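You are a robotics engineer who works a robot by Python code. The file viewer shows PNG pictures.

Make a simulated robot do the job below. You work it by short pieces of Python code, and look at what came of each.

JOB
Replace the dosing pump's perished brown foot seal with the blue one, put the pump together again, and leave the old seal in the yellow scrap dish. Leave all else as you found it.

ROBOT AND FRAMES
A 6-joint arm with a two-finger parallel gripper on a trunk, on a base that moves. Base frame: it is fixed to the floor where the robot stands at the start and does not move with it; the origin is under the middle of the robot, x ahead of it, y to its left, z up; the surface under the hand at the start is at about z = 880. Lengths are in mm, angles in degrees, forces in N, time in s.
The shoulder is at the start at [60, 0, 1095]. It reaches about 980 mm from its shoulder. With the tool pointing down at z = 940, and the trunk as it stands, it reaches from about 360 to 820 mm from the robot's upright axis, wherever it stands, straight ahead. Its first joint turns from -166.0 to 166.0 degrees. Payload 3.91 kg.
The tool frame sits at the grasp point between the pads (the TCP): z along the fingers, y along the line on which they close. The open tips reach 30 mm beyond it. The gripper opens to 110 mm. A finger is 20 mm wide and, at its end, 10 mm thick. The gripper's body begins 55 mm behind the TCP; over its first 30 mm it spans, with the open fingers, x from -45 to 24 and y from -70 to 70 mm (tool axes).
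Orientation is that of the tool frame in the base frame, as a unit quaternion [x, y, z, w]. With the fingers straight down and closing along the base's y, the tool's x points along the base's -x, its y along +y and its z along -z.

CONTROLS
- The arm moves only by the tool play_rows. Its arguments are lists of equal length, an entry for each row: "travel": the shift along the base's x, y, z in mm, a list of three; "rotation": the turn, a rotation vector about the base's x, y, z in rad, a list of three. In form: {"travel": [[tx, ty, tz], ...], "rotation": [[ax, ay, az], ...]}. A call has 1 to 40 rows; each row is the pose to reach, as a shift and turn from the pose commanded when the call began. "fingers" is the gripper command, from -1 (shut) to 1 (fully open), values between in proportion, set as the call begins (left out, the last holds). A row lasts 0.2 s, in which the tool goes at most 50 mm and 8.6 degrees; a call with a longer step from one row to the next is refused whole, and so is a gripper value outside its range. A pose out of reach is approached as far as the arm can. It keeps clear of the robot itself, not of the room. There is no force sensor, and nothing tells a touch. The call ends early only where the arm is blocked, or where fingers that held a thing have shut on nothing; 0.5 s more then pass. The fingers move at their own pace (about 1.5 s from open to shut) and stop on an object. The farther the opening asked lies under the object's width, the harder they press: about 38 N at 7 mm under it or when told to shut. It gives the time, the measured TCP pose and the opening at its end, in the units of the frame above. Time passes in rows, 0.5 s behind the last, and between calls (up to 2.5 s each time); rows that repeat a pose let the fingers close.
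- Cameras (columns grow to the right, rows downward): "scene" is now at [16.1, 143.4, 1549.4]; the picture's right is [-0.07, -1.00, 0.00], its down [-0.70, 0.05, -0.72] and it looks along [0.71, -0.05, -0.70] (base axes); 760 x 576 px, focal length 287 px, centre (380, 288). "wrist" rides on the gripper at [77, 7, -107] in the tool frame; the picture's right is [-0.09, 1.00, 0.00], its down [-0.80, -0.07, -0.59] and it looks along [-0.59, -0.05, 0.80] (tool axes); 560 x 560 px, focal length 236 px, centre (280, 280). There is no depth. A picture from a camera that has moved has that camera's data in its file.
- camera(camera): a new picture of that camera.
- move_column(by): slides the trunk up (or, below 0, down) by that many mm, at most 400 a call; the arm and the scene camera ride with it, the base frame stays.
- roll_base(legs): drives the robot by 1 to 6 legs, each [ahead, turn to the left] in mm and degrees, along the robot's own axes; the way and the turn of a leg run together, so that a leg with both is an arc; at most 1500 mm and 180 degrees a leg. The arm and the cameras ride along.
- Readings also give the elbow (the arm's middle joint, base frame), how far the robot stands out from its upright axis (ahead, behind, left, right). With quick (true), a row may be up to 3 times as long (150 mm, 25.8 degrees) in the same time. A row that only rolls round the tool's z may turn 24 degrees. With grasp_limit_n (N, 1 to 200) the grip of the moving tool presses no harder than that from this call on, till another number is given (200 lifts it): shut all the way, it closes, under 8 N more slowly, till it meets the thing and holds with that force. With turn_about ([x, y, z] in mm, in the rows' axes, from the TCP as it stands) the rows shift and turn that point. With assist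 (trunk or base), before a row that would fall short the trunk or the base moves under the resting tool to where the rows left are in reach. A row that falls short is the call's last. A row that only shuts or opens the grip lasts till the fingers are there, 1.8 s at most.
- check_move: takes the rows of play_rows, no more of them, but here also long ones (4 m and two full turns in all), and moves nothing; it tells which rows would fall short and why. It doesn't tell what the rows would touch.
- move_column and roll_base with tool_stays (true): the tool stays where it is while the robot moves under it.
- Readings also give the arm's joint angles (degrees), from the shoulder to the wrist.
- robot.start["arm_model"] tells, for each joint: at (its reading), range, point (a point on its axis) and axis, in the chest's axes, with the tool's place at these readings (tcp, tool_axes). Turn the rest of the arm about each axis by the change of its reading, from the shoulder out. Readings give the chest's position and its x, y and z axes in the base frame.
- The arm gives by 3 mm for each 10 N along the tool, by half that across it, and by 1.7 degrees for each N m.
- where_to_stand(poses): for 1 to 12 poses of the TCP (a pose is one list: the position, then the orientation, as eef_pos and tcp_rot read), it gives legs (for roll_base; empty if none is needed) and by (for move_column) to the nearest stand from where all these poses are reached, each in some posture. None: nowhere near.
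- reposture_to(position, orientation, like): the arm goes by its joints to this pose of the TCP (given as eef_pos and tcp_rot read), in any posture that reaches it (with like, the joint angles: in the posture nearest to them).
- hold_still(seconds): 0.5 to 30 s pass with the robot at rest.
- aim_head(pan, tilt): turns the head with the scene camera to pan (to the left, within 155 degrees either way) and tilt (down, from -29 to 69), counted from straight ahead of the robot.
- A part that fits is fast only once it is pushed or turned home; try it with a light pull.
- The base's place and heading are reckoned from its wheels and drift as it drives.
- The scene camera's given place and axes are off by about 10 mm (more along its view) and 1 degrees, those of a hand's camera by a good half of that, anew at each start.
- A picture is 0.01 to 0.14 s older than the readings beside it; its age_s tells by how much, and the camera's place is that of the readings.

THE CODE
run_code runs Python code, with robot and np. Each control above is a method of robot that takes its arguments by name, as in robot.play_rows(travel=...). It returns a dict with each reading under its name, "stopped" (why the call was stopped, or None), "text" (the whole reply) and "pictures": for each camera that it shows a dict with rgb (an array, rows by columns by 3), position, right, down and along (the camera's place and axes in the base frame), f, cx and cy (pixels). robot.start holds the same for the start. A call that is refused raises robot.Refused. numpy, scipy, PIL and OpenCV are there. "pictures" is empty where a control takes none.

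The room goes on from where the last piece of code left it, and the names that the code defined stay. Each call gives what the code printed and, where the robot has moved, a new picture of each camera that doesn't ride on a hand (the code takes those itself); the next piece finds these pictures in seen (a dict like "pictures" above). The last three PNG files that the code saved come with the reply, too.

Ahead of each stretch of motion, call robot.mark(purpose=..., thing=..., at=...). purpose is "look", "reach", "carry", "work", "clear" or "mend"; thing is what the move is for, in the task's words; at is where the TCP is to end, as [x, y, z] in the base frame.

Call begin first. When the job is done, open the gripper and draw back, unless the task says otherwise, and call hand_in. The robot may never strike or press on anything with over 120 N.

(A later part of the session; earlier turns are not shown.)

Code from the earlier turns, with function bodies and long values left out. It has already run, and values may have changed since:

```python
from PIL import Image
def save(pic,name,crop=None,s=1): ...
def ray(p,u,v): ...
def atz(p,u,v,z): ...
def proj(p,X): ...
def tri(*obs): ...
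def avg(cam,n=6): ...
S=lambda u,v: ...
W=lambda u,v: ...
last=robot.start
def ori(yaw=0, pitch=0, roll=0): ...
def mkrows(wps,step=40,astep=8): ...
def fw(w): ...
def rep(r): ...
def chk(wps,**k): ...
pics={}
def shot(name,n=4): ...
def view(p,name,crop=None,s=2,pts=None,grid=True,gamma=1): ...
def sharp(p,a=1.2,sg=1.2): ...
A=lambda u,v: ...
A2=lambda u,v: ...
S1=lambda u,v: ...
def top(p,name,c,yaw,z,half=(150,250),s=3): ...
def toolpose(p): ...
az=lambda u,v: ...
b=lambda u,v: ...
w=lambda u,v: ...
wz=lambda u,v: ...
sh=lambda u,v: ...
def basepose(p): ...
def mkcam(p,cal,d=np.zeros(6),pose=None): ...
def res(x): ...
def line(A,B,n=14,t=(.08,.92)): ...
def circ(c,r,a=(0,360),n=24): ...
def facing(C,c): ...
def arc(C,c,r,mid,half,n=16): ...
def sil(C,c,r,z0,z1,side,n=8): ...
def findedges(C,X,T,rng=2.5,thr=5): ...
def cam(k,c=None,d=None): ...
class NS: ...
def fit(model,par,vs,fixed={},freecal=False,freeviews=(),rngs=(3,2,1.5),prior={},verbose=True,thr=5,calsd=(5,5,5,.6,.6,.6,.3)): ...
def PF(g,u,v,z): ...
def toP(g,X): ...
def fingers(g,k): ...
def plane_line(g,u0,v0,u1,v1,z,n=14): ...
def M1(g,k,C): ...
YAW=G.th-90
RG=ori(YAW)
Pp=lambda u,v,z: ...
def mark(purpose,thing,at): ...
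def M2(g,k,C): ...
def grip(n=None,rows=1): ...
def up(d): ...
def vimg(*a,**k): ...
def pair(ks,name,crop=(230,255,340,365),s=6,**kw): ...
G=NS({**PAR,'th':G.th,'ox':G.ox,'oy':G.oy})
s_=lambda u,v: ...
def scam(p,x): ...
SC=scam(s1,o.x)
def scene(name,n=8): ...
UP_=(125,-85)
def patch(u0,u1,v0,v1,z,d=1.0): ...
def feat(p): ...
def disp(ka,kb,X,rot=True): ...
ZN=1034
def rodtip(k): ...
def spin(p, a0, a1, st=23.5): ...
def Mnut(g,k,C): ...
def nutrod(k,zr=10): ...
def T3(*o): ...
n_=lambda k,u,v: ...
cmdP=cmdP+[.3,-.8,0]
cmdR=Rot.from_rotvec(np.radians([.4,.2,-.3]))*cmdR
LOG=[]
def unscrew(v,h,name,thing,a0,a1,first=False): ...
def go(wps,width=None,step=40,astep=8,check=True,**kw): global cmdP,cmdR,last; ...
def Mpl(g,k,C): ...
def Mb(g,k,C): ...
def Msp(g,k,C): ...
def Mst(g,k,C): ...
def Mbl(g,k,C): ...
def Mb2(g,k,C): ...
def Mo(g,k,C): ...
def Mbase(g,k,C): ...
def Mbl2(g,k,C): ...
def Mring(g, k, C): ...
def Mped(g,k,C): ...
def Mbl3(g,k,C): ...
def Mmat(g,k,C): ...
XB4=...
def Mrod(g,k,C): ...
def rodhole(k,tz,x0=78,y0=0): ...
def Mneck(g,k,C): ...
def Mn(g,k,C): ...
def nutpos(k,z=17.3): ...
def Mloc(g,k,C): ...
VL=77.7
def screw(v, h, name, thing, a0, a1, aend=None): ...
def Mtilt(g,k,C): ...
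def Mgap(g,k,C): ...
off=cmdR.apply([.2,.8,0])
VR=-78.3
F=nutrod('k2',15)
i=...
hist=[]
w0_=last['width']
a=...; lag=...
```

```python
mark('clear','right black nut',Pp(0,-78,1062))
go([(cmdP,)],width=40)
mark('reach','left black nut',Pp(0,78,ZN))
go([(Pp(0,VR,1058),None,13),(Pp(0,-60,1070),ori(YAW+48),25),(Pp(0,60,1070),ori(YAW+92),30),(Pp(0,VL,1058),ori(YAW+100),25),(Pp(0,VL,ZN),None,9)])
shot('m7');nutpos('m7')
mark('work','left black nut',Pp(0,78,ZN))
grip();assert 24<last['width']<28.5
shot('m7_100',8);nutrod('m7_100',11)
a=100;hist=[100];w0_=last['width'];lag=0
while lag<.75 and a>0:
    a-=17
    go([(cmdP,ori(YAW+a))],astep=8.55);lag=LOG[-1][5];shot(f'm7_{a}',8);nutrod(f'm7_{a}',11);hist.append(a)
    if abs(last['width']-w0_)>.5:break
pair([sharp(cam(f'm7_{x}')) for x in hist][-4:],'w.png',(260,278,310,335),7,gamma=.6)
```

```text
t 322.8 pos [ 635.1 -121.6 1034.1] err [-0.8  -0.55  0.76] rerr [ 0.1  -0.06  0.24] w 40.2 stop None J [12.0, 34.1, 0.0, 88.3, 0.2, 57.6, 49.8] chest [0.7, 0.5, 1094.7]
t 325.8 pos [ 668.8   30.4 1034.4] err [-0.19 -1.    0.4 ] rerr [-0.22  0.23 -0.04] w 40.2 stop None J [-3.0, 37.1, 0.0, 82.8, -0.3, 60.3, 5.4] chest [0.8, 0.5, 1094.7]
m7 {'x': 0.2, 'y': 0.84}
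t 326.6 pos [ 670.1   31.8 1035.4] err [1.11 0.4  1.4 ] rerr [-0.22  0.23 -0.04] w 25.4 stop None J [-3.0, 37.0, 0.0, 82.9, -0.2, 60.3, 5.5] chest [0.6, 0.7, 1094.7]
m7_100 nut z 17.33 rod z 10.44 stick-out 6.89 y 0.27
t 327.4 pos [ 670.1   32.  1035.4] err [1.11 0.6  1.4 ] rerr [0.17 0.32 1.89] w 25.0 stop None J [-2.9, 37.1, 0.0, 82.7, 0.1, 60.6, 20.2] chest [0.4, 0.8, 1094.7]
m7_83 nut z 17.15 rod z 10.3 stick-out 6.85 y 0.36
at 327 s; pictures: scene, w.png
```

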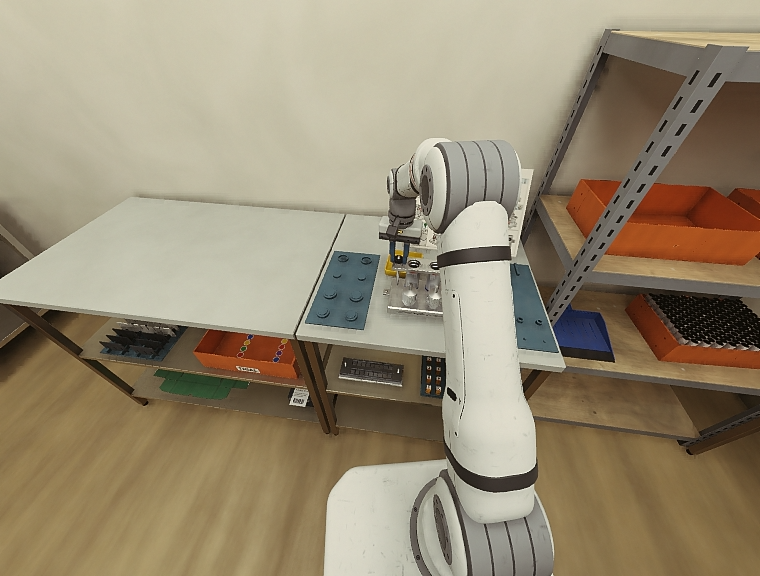

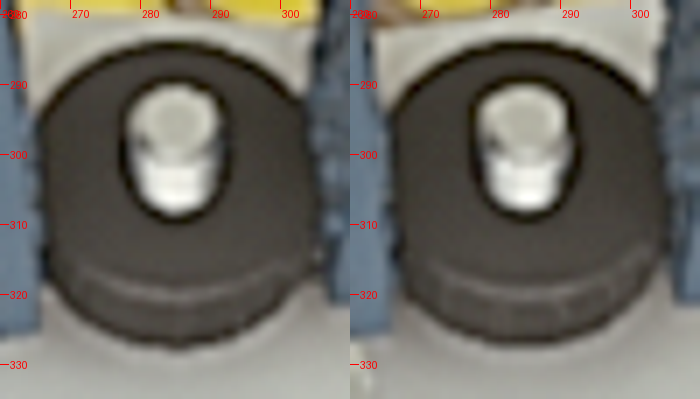

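```python
mark('clear','left black nut',Pp(0,78,1062))
go([(cmdP,ori(YAW+85))],width=40);shot('m8',8)
mark('reach','right black nut',Pp(0,-78,ZN))
go([(Pp(0,VL,1058),None,13),(Pp(0,60,1070),None,25),(Pp(0,-60,1070),ori(YAW+80),30),(Pp(0,VR,1058),None,25),(Pp(0,VR,ZN),None,9)])
shot('k6');nutpos('k6')
mark('work','right black nut',Pp(0,-78,ZN))
grip();assert 24<last['width']<28.5
shot('k7_80',8);nutrod('k7_80',11)
go([(cmdP,ori(YAW+68))],astep=6.1);shot('k7_68',8);nutrod('k7_68',11)
pair([sharp(cam(k)) for k in('k7_80','k7_68')],'w.png',(260,278,310,335),10,gamma=.6)
pts=np.r_[circ(Pp(0,-78,1023),3.6,n=12)[0],circ(Pp(0,-78,1016.5),13.9,n=24)[0],circ(Pp(0,-32,1001.4),19.3)[0],circ(Pp(0,-32,996.5),15.7)[0],plane_line(G,-27.8,-95,-27.8,95,1001.4,50)[0],plane_line(G,-27.8,-95,27.8,-95,1001.4)[0]]
pair([sharp(cam('m6')),sharp(cam('m8'))],'w2.png',(400,220,560,340),4.5,pts=pts)
```

```text
t 328.1 pos [ 669.7   31.3 1034.3] err [ 0.71 -0.1   0.3 ] rerr [0.09 0.57 0.11] w 40.2 stop None J [-2.9, 37.1, 0.0, 82.7, 0.1, 60.6, 20.0] chest [0.8, 0.5, 1094.7]
t 330.7 pos [ 636.2 -120.9 1033.7] err [ 0.3   0.15 -0.3 ] rerr [ 0.09  0.45 -0.01] w 40.2 stop None J [11.9, 34.3, 0.0, 88.0, 0.0, 58.1, 10.3] chest [0.8, 0.5, 1094.7]
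k6 {'x': -0.86, 'y': 0.65}
t 331.4 pos [ 636.3 -121.2 1033.5] err [ 0.4  -0.15 -0.5 ] rerr [0.09 0.45 0.1 ] w 26.8 stop None J [11.8, 34.3, 0.0, 87.9, 0.0, 58.2, 10.3] chest [0.6, 0.7, 1094.7]
k7_80 nut z 16.76 rod z 9.89 stick-out 6.87 y 0.14
t 332.2 pos [ 636.4 -121.2 1033.4] err [ 0.5  -0.15 -0.6 ] rerr [0.1  0.33 0.42] w 26.3 stop None J [11.9, 34.3, 0.0, 88.0, 0.1, 58.1, 21.9] chest [0.9, 0.8, 1094.7]
k7_68 nut z 16.9 rod z 9.8 stick-out 7.1 y 0.24
at 332 s; pictures: scene, w.png, w2.png
```

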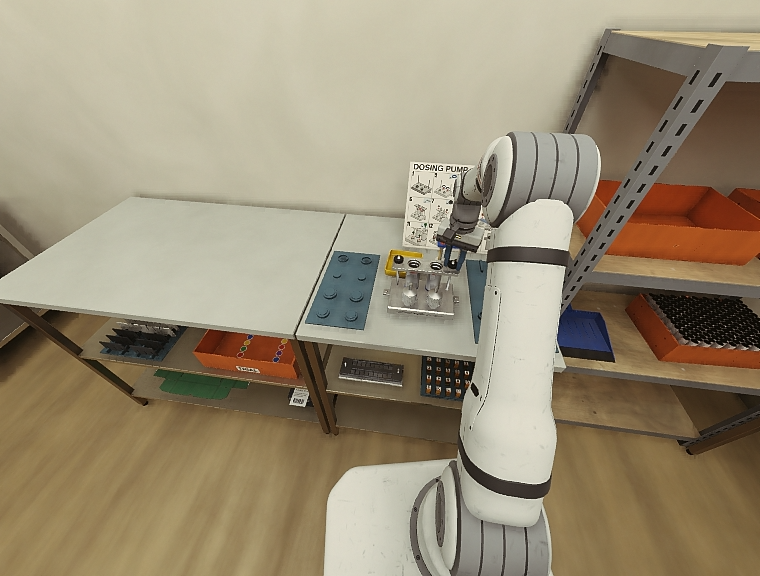

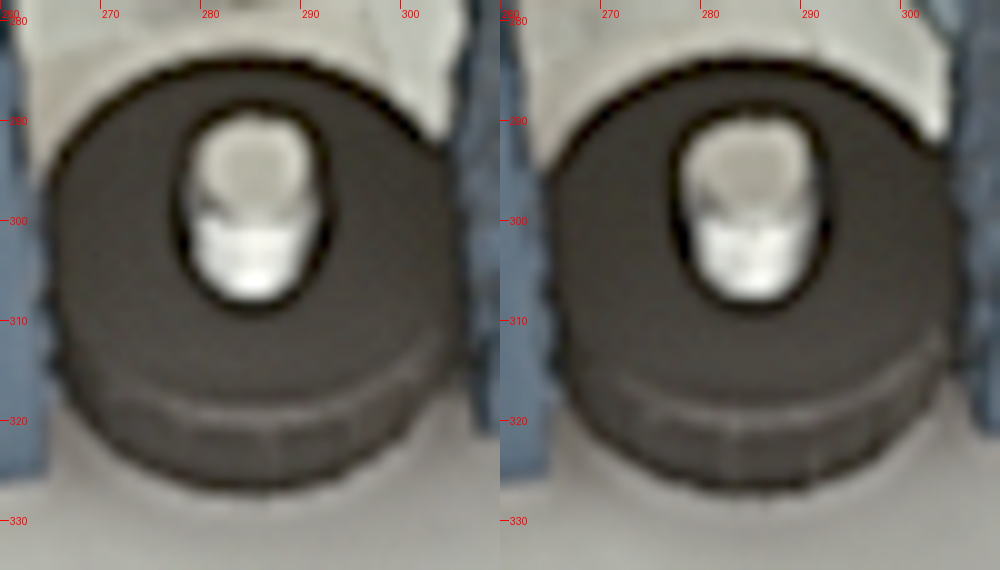

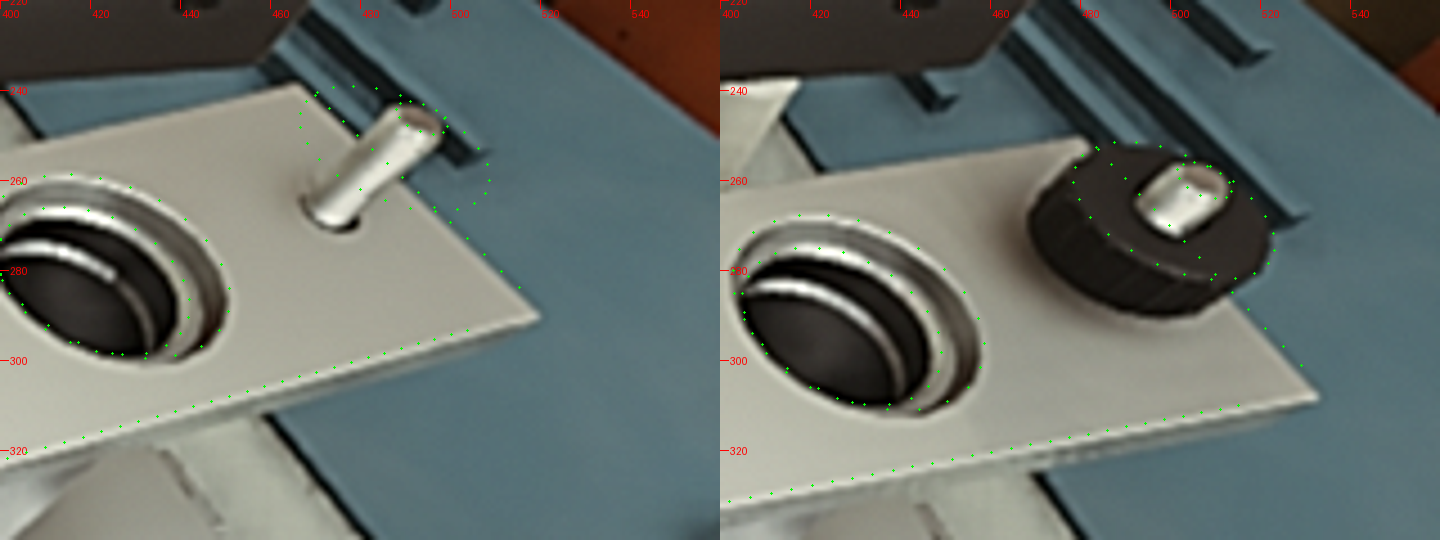

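```python
a=68;hist=[68];lag=0
while lag<1.2 and a>35:
    a-=12
    go([(cmdP,ori(YAW+a))],astep=6.1);lag=LOG[-1][5];shot(f'k7_{a}',8);nutrod(f'k7_{a}',11);hist.append(a)
pair([sharp(cam(f'k7_{x}')) for x in hist][-4:],'w.png',(260,278,310,335),7,gamma=.55)
```

```text
t 332.9 pos [ 636.6 -121.3 1033.4] err [ 0.7  -0.25 -0.6 ] rerr [0.13 0.32 0.6 ] w 25.2 stop None J [11.9, 34.2, 0.0, 88.0, 0.1, 58.0, 33.8] chest [0.9, 0.9, 1094.8]
k7_56 nut z 17.23 rod z 10.29 stick-out 6.94 y 0.18
t 333.7 pos [ 636.5 -121.1 1033.4] err [ 0.6  -0.05 -0.6 ] rerr [0.21 0.14 1.53] w 25.2 stop None J [11.9, 34.2, 0.0, 88.0, 0.3, 57.9, 44.7] chest [0.8, 0.8, 1094.7]
k7_44 nut z 16.87 rod z 9.84 stick-out 7.02 y 0.18
at 334 s; pictures: scene, w.png
```

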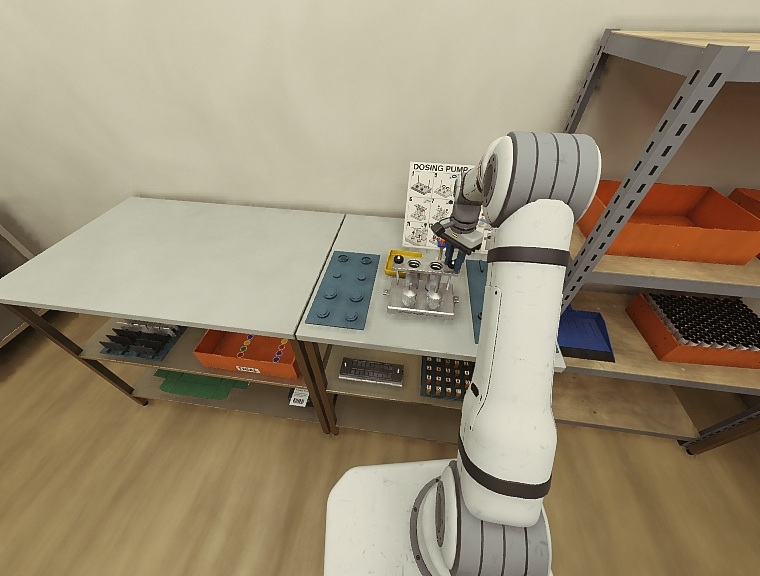

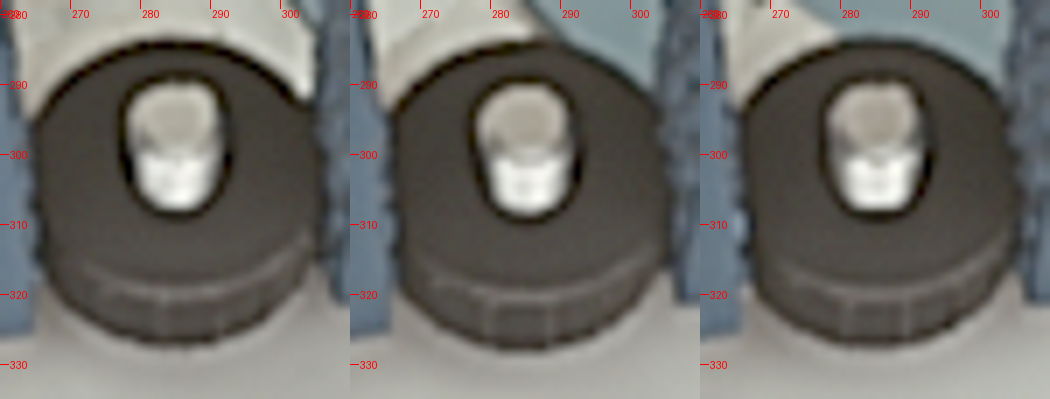

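```python
mark('clear','right black nut',Pp(0,-78,1060))
go([(cmdP,ori(YAW+45.5))],width=40)
mark('reach','yoke with both pistons',Pp(*UP_,1008))
go([(Pp(0,VR,1058),None,13),(Pp(18,-79,1070),ori(YAW+37),25),(Pp(108,-84,1068),ori(YAW+3),25),(Pp(*UP_,1052),RG,24)],astep=8.55);shot('y7')
go([(Pp(*UP_,1008),None,11)]);shot('y8',8)
pair(['y6','y8'],'w.png',(240,240,340,430),6)
```

```text
t 334.4 pos [ 636.3 -121.8 1033.8] err [ 0.4  -0.75 -0.2 ] rerr [-0.05  0.16  0.03] w 40.2 stop None J [11.9, 34.1, 0.0, 88.2, -0.1, 57.8, 44.9] chest [0.7, 0.5, 1094.7]
t 336.6 pos [ 755.7 -154.6 1052.1] err [-0.93 -0.48  0.1 ] rerr [0.09 0.07 0.16] w 40.2 stop None J [12.5, 53.7, 0.0, 48.9, 0.1, 77.6, 89.6] chest [0.5, 0.6, 1094.8]
t 338.0 pos [ 757.1 -153.9 1007.9] err [ 0.47  0.22 -0.1 ] rerr [0.09 0.07 0.23] w 40.2 stop None J [12.5, 55.5, 0.0, 52.4, 0.1, 72.4, 89.5] chest [0.7, 0.5, 1094.7]
at 338 s; pictures: scene, w.png
```

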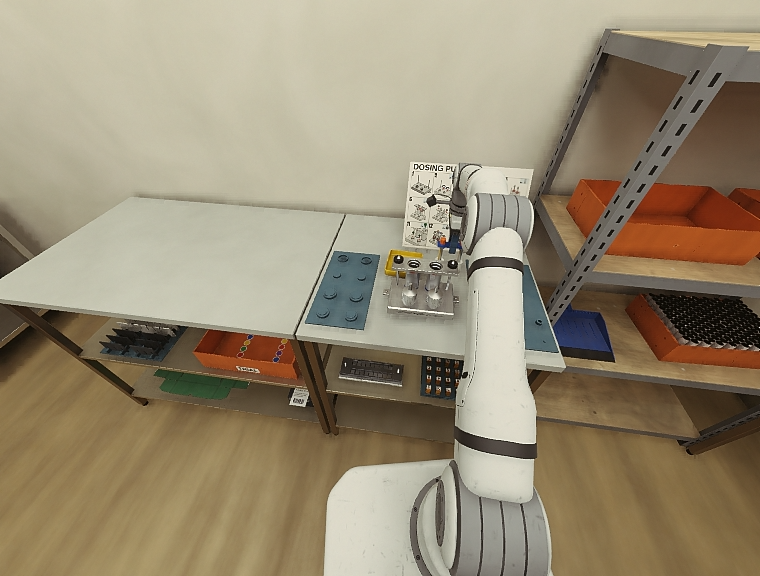

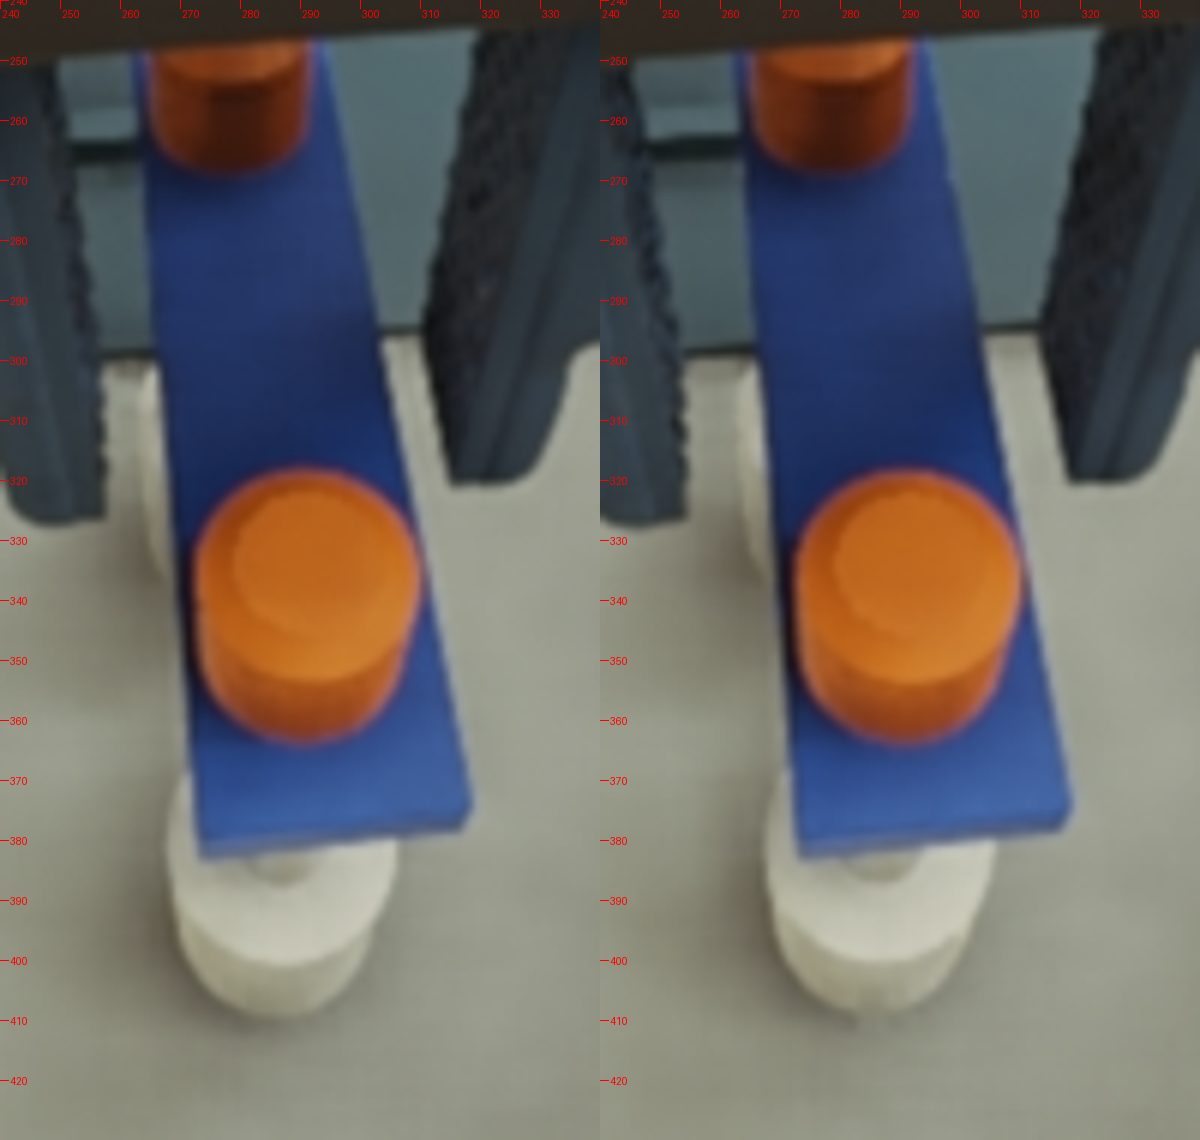

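```python
mark('carry','yoke with both pistons',Pp(0,0,1054))
grip();assert 21<last['width']<24
go([(up(10),None,5),(Pp(*UP_,1050),None,16),(Pp(105,-70,1110),None,24),(Pp(62,-32,1156),None,26),(Pp(15,-4,1162),None,20),(Pp(0,0,1154),None,7)])
shot('y9',10)
XY=np.r_[XB4,patch(-32,32,55,100,1001.4),patch(-16,16,62,94,1016.5,.6)]
disp('y2','y9',XY);disp('y2','y9',XY,False)
pair([sharp(cam('y2')),sharp(cam('y9'))],'w.png',(250,315,325,430),9,gamma=1.5)
pair([pics['s4'] | {k:SC[k] for k in('position','right','down','along')},scene('s13')],'s.png',(400,210,460,280),12)
```

```text
t 338.7 pos [ 756.9 -153.8 1007.9] err [ 0.27  0.32 -0.1 ] rerr [0.11 0.23 0.23] w 22.8 stop None J [12.5, 55.4, 0.0, 52.4, 0.1, 72.4, 89.5] chest [0.8, 0.5, 1094.7]
t 342.2 pos [ 652.9  -44.1 1154.8] err [0.39 0.43 0.8 ] rerr [0.09 0.07 0.23] w 22.8 stop None J [4.4, 29.3, 0.0, 76.7, 0.1, 74.2, 97.6] chest [0.7, 0.6, 1094.7]
y2 -> y9 lag uvz [ 0.01 -0.07  0.25] rot [0.07 0.15 0.33] cost 0.145
y2 -> y9 lag uvz [-0.92  0.13 -0.67] rot [0. 0. 0.] cost 0.222
at 342 s; pictures: scene, w.png, s.png
```

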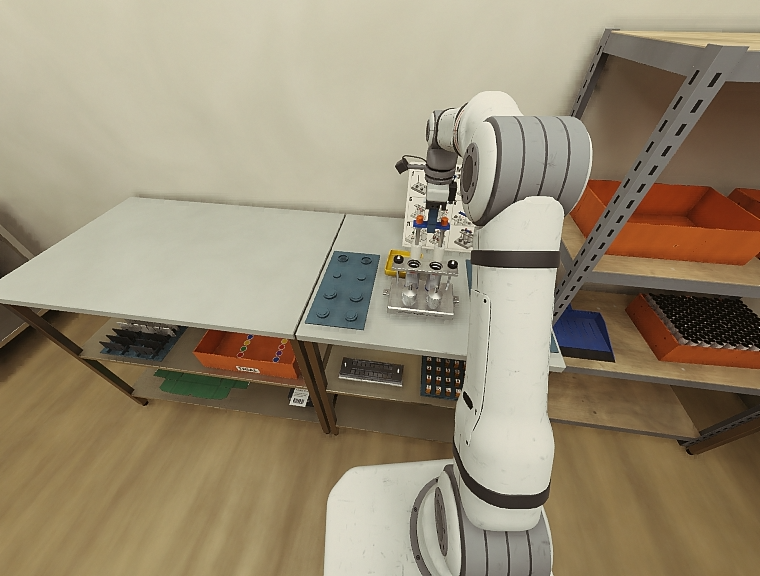

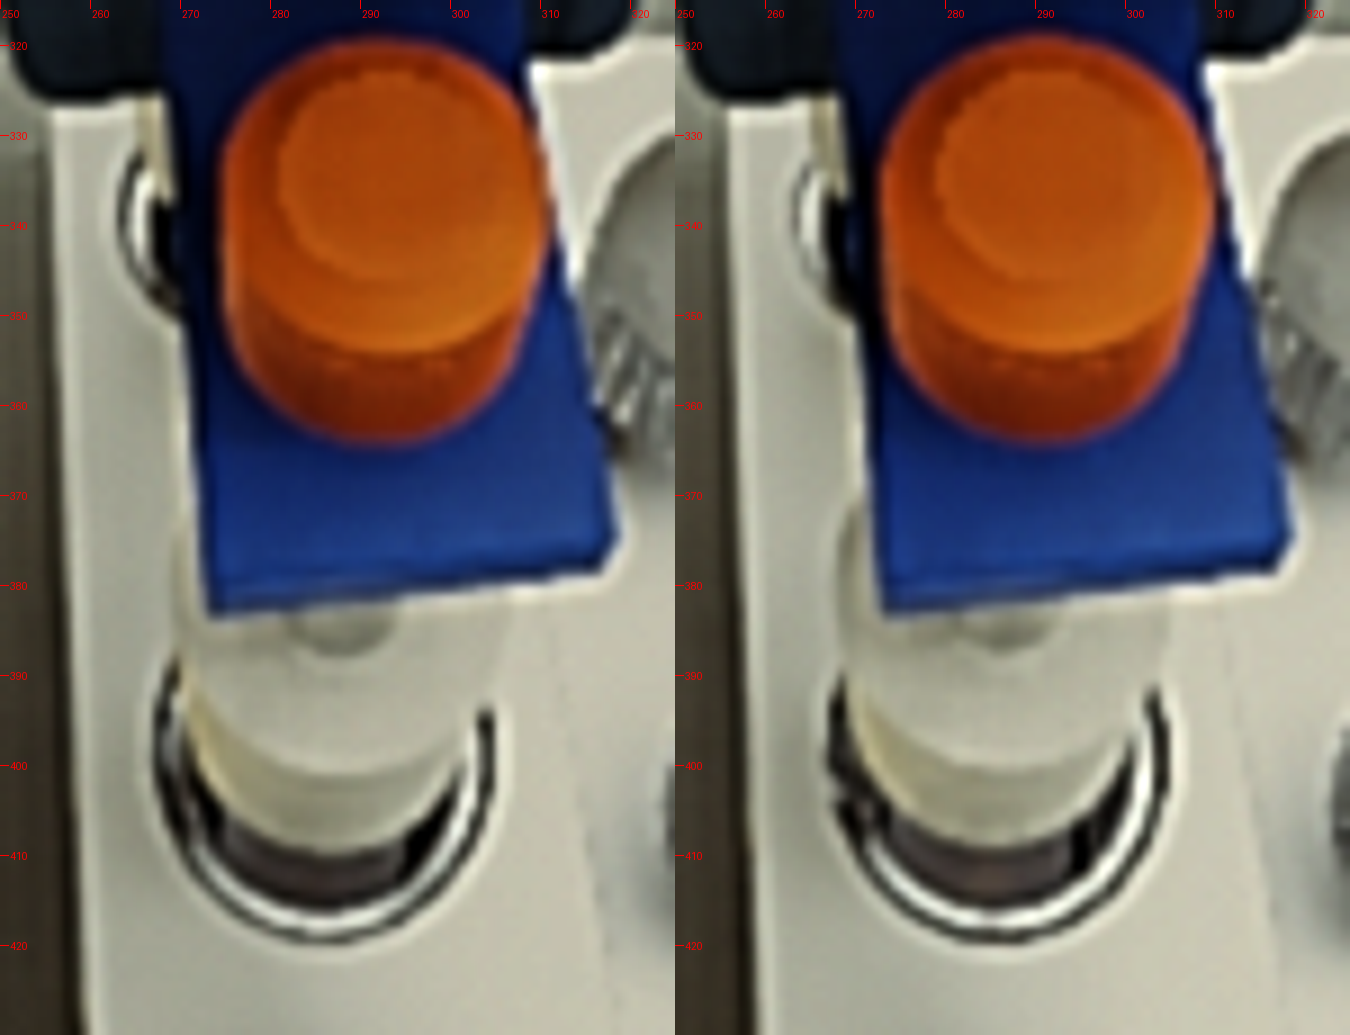

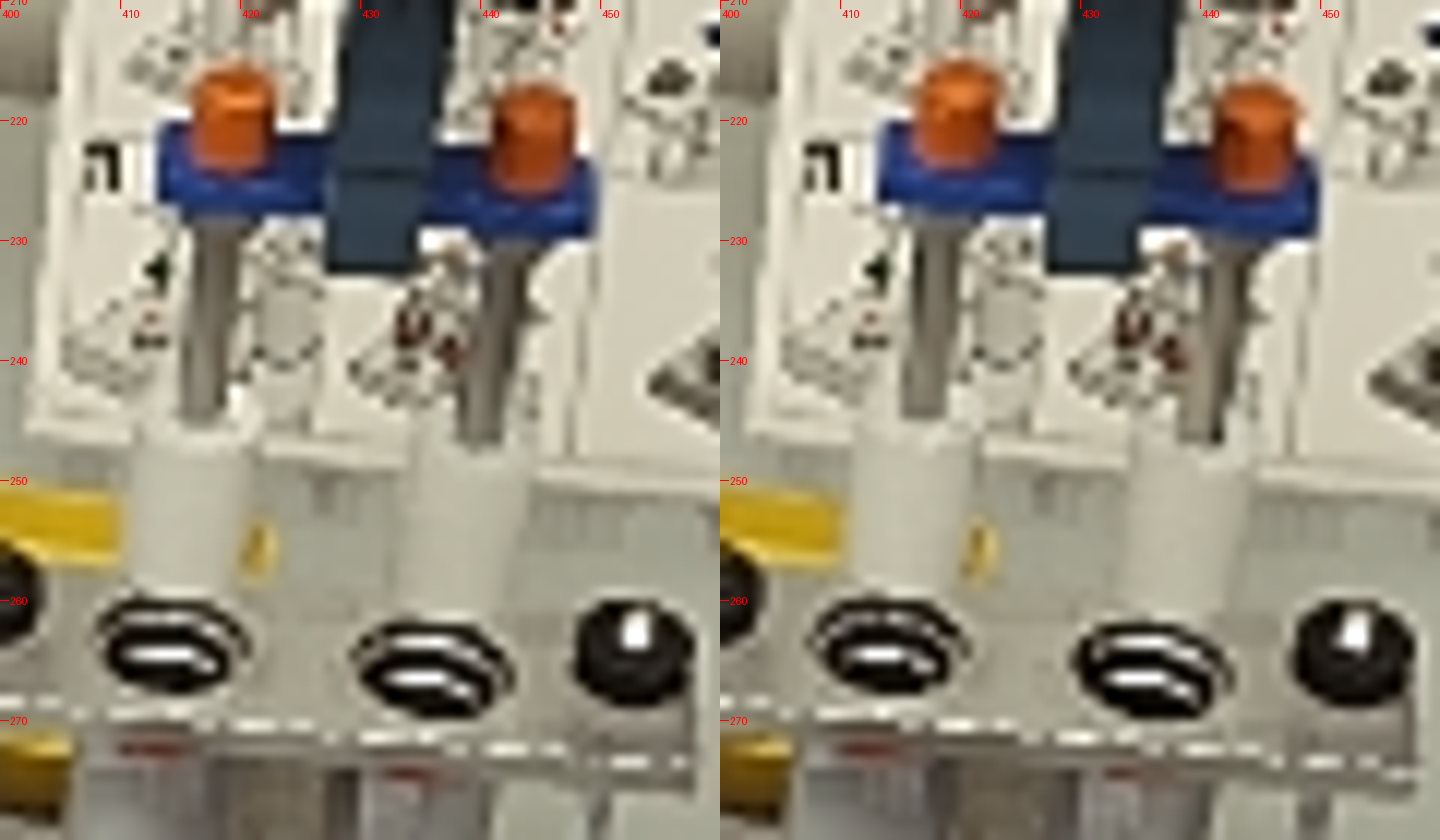

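```python
YC=(-.65,.4);RY=ori(YAW+.7)
go([(Pp(*YC,1140),RY,7),(Pp(*YC,1130),None,4)]);shot('y10',10)
C=cam('y10')
def Mpi(g,k,C):
    return [arc(C,Pp(g.u,g.v,1001.3),g.r,0,65,24)]
pair([sharp(C)],'w.png',(255,300,320,430),9,gamma=1.5,pts=np.r_[circ(Pp(0,32,1001.4),19.3)[0],circ(Pp(0,32,1001.4),14.2)[0],circ(Pp(0,-32,1001.4),14.2)[0],circ(Pp(0,-32,1001.4),19.3)[0]])
pair([scene('s14')],'s.png',(400,215,460,280),14)
```

```text
t 343.9 pos [ 651.2  -43.9 1130.9] err [-0.76  0.11  0.9 ] rerr [0.18 0.14 0.03] w 22.8 stop None J [4.3, 30.0, 0.0, 79.4, 0.1, 70.8, 97.1] chest [0.8, 0.5, 1094.7]
at 344 s; pictures: scene, w.png, s.png
```

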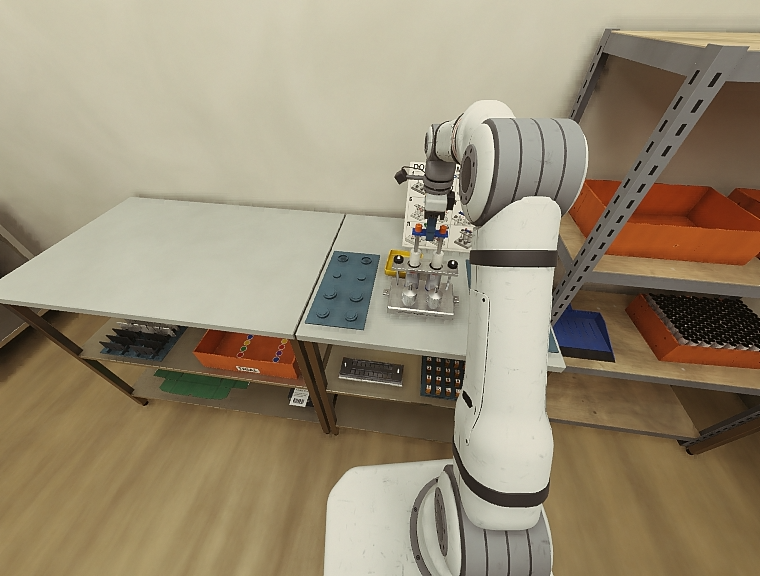

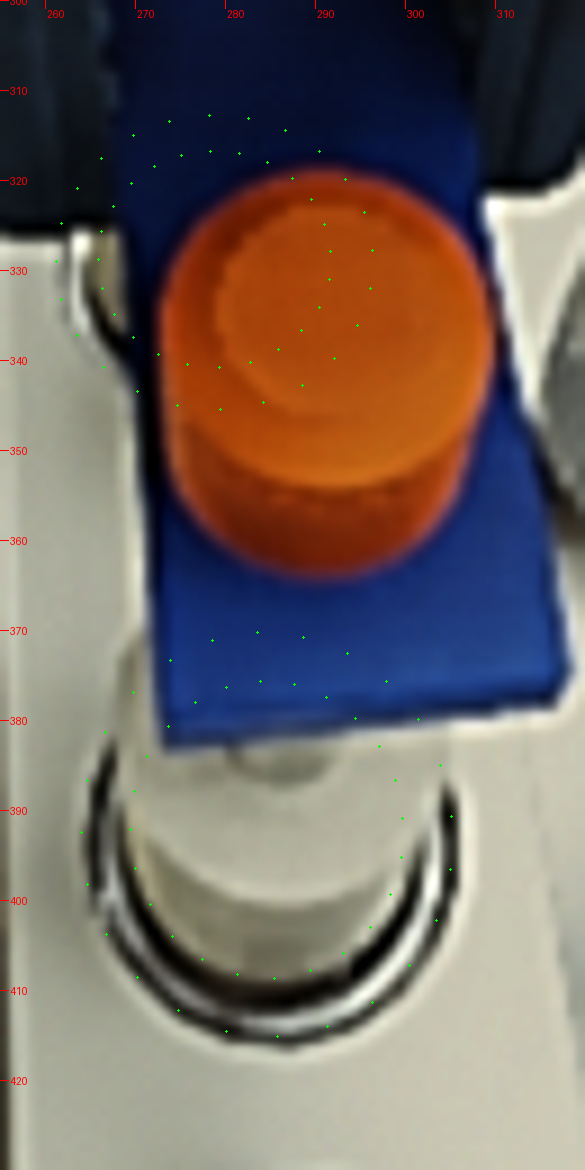

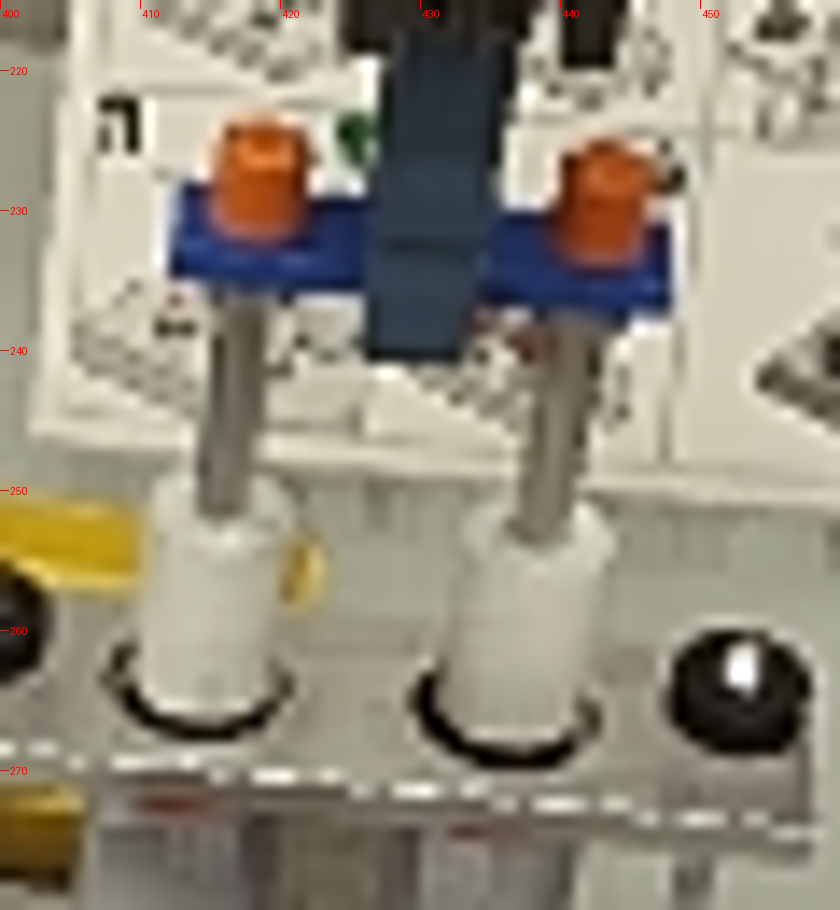

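```python
ok=True
for z,st in((1121,2.3),(1112,2.3)):
    go([(Pp(*YC,z),None,st)]);shot(f'y11_{z}');d=disp('y10',f'y11_{z}',XY,False)
    if d[2]>1.6 or last['eef_pos'][2]-z>2.5: ok=False;break
if ok:
    go([(Pp(*YC,1062),None,6.5),(Pp(*YC,1051.5),None,2.2)]);shot('y12',8);disp('y1g','y12',XY,True)
    pair(['y1g','y12'],'w.png',(220,240,400,540),4)
else: pair(['y10',f'y11_{z}'],'w.png',(255,240,325,430),6)
pair([pics['s1'] | {k:SC[k] for k in('position','right','down','along')},scene('s15')],'s.png',(385,230,465,320),9)
```

```text
t 345.0 pos [ 652.2  -45.1 1121.5] err [ 0.24 -1.09  0.5 ] rerr [0.18 0.14 0.03] w 22.8 stop None J [4.3, 30.3, 0.0, 80.3, 0.1, 69.6, 97.2] chest [0.8, 0.5, 1094.7]
y10 -> y11_1121 lag uvz [-0.02  0.09 -0.26] rot [-0.  0.  0.] cost 0.112
t 346.1 pos [ 651.8  -44.9 1112. ] err [-0.16 -0.89  0.  ] rerr [0.25 0.06 0.03] w 22.8 stop None J [4.3, 30.7, 0.0, 81.1, 0.1, 68.4, 97.2] chest [0.8, 0.5, 1094.7]
y10 -> y11_1112 lag uvz [ 0.32  0.17 -0.  ] rot [ 0. -0.  0.] cost 0.175
t 349.0 pos [ 653.2  -44.5 1052.1] err [ 1.24 -0.49  0.6 ] rerr [0.25 0.06 0.03] w 22.8 stop None J [4.3, 33.8, 0.0, 85.7, 0.1, 60.8, 97.1] chest [0.6, 0.5, 1094.8]
y1g -> y12 lag uvz [ 0.09 -0.41  2.19] rot [ 0.22  0.24 -0.01] cost 0.179
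at 349 s; pictures: scene, w.png, s.png
```

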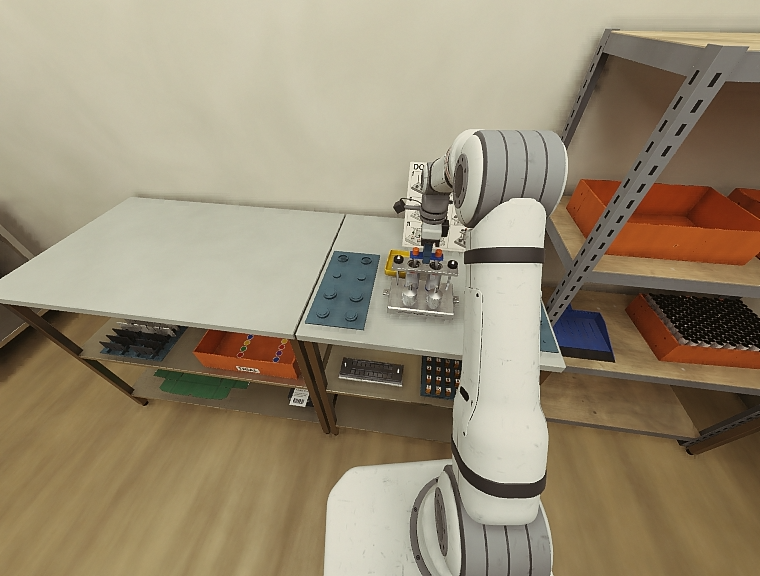

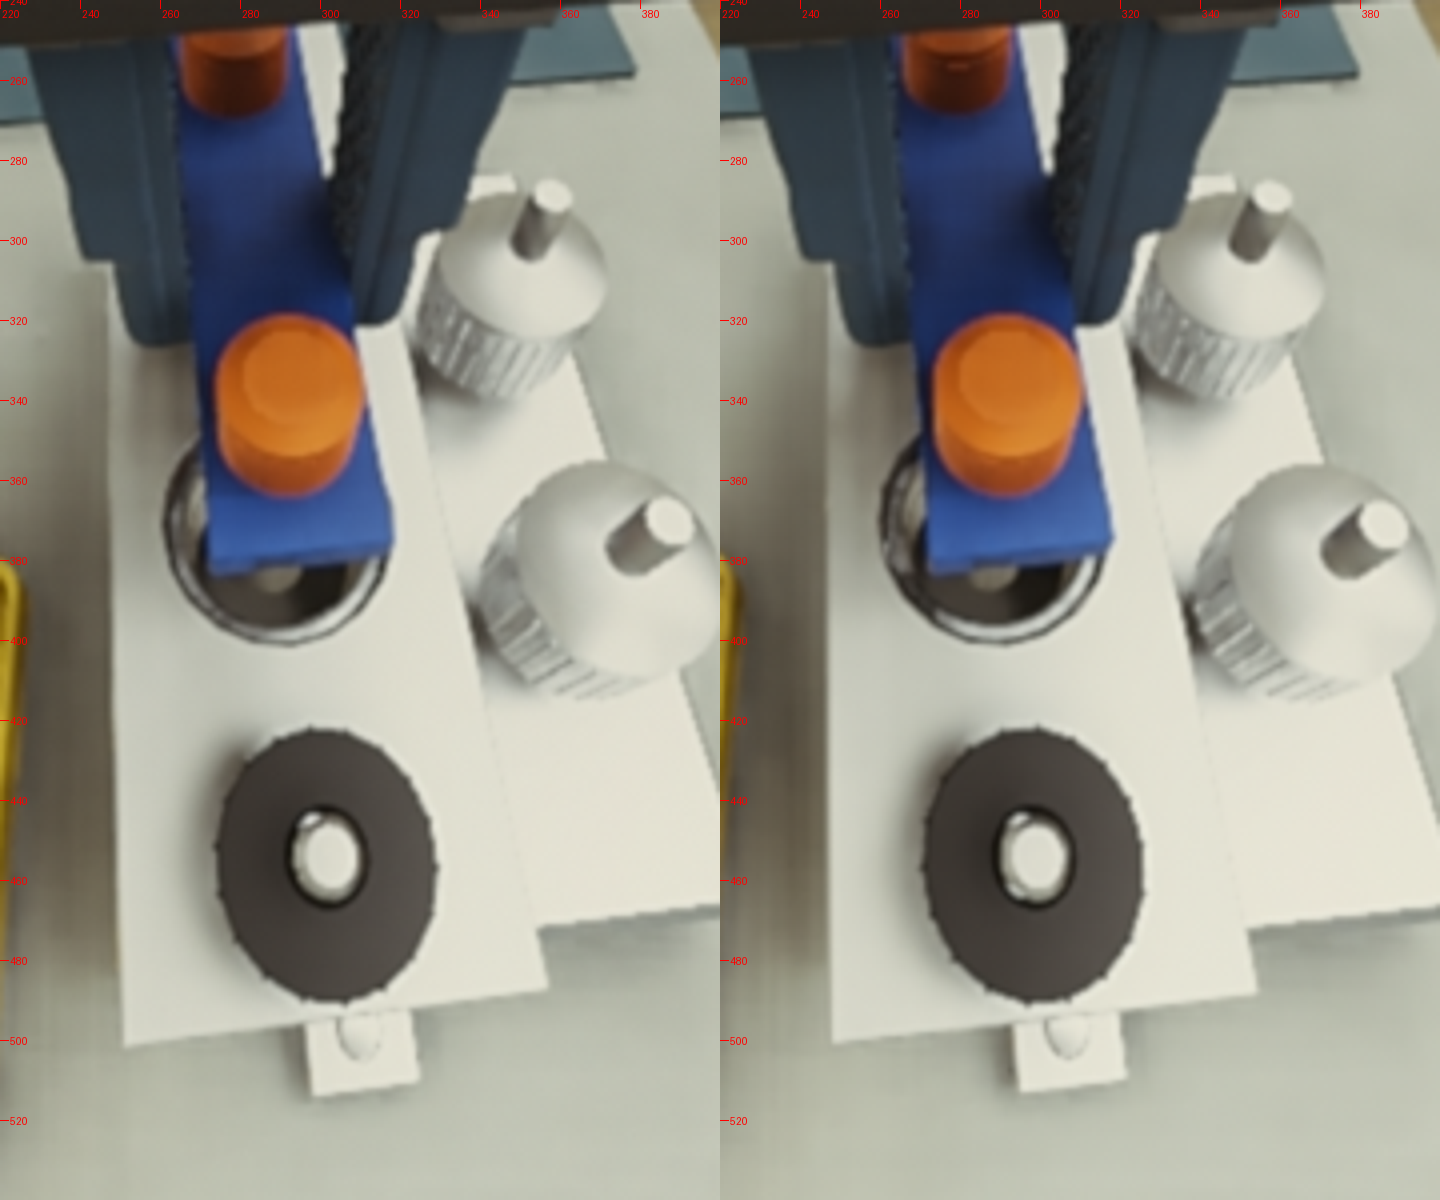

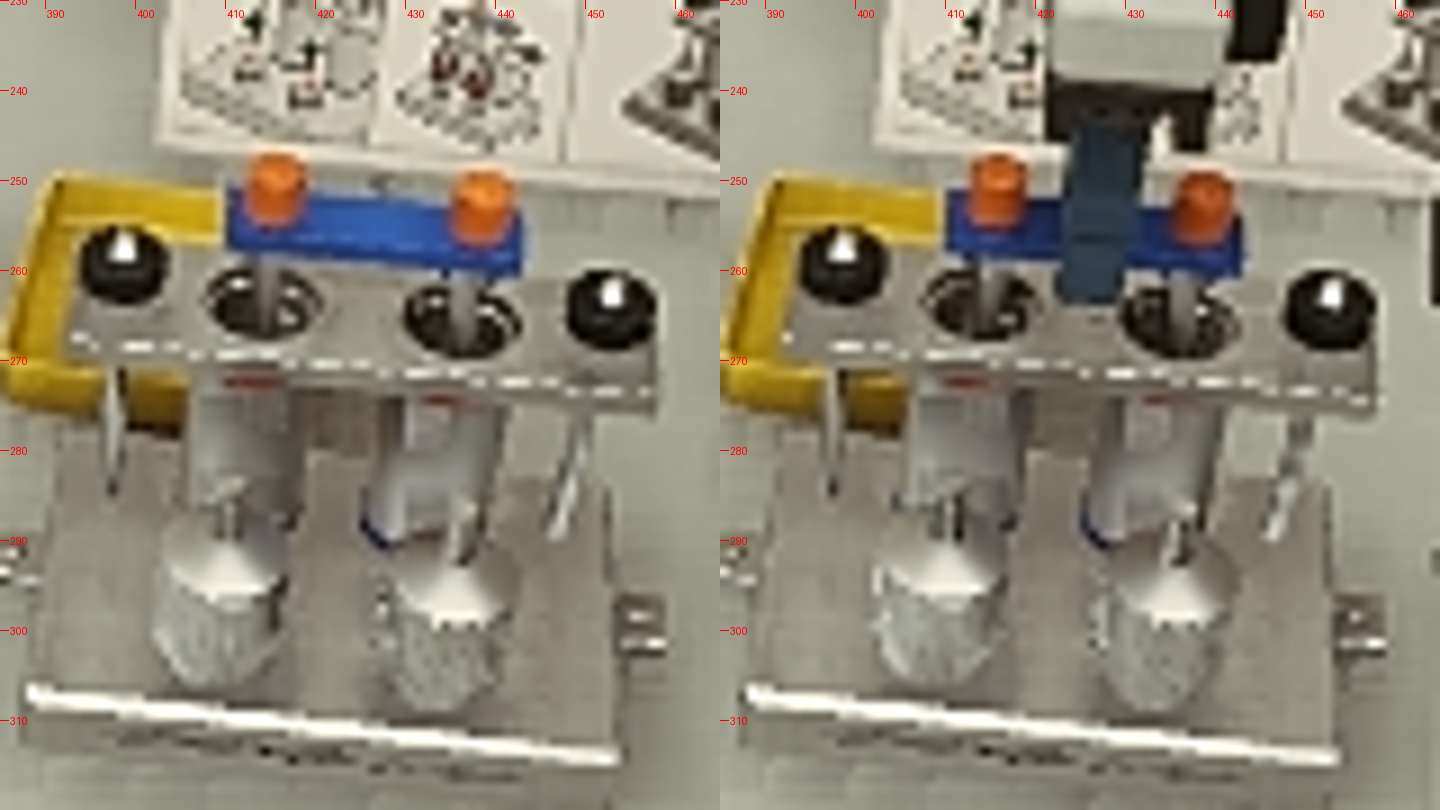

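```python
end=Pp(-20,0,1160)
mark('clear','dosing pump',end)
go([(Pp(*YC,1053.3),)],width=60)
go([(Pp(*YC,1100),None,16),(Pp(-5,0,1135),None,30),(end,None,20)],width=110)
shot('f1',10)
def Mfin(g,k,C):
    l=lambda *a:plane_line(g,*a)
    return [l(-g.pw,g.pl,g.pw,g.pl,g.zp,8),l(g.pw,-g.pl,g.pw,g.pl,g.zp),l(-g.pw,-g.pl,g.pw,-g.pl,g.zp,8)]+[arc(C,PF(g,0,s*g.cy,g.zc),g.rc,180,85) for s in(-1,1)]+[arc(C,PF(g,0,s*g.cy,g.zy),g.rc,0,60,8) for s in(-1,1)]+[arc(C,PF(g,0,s*g.ry,g.zn),g.rn,180,80) for s in(-1,1)]+[l(-g.yw,-g.yl,-g.yw,g.yl,g.zy),l(g.yw,-g.yl,g.yw,g.yl,g.zy),l(-g.yw,g.yl,g.yw,g.yl,g.zy,6)]
C=cam('f1');view(sharp(C),'w.png',(100,260,400,530),4.5,pts=np.concatenate([x[0] for x in Mfin(G,'f1',C)]))
q=scene('s16')
Image.fromarray(np.vstack([vimg(pics['s1'],(295,225,565,360),5),vimg(q,(295,225,565,360),5)])).save('s.png')
pair([sharp(cam('y6')),sharp(cam('y8'))],'w2.png',(360,250,560,560),3.5,gamma=.7)
```

```text
t 349.9 pos [ 651.8  -45.7 1054.1] err [-0.16 -1.69  0.8 ] rerr [0.25 0.06 0.03] w 59.9 stop None J [4.3, 33.7, 0.0, 85.7, 0.1, 60.8, 97.1] chest [0.7, 0.5, 1094.7]
t 351.7 pos [ 633.3  -40.8 1160.1] err [ 0.34 -0.51  0.1 ] rerr [0.25 0.06 0.03] w 109.5 stop None J [4.1, 26.1, 0.0, 80.9, 0.1, 73.1, 97.4] chest [0.7, 0.5, 1094.7]
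at 352 s; pictures: scene, w.png, s.png, w2.png
```

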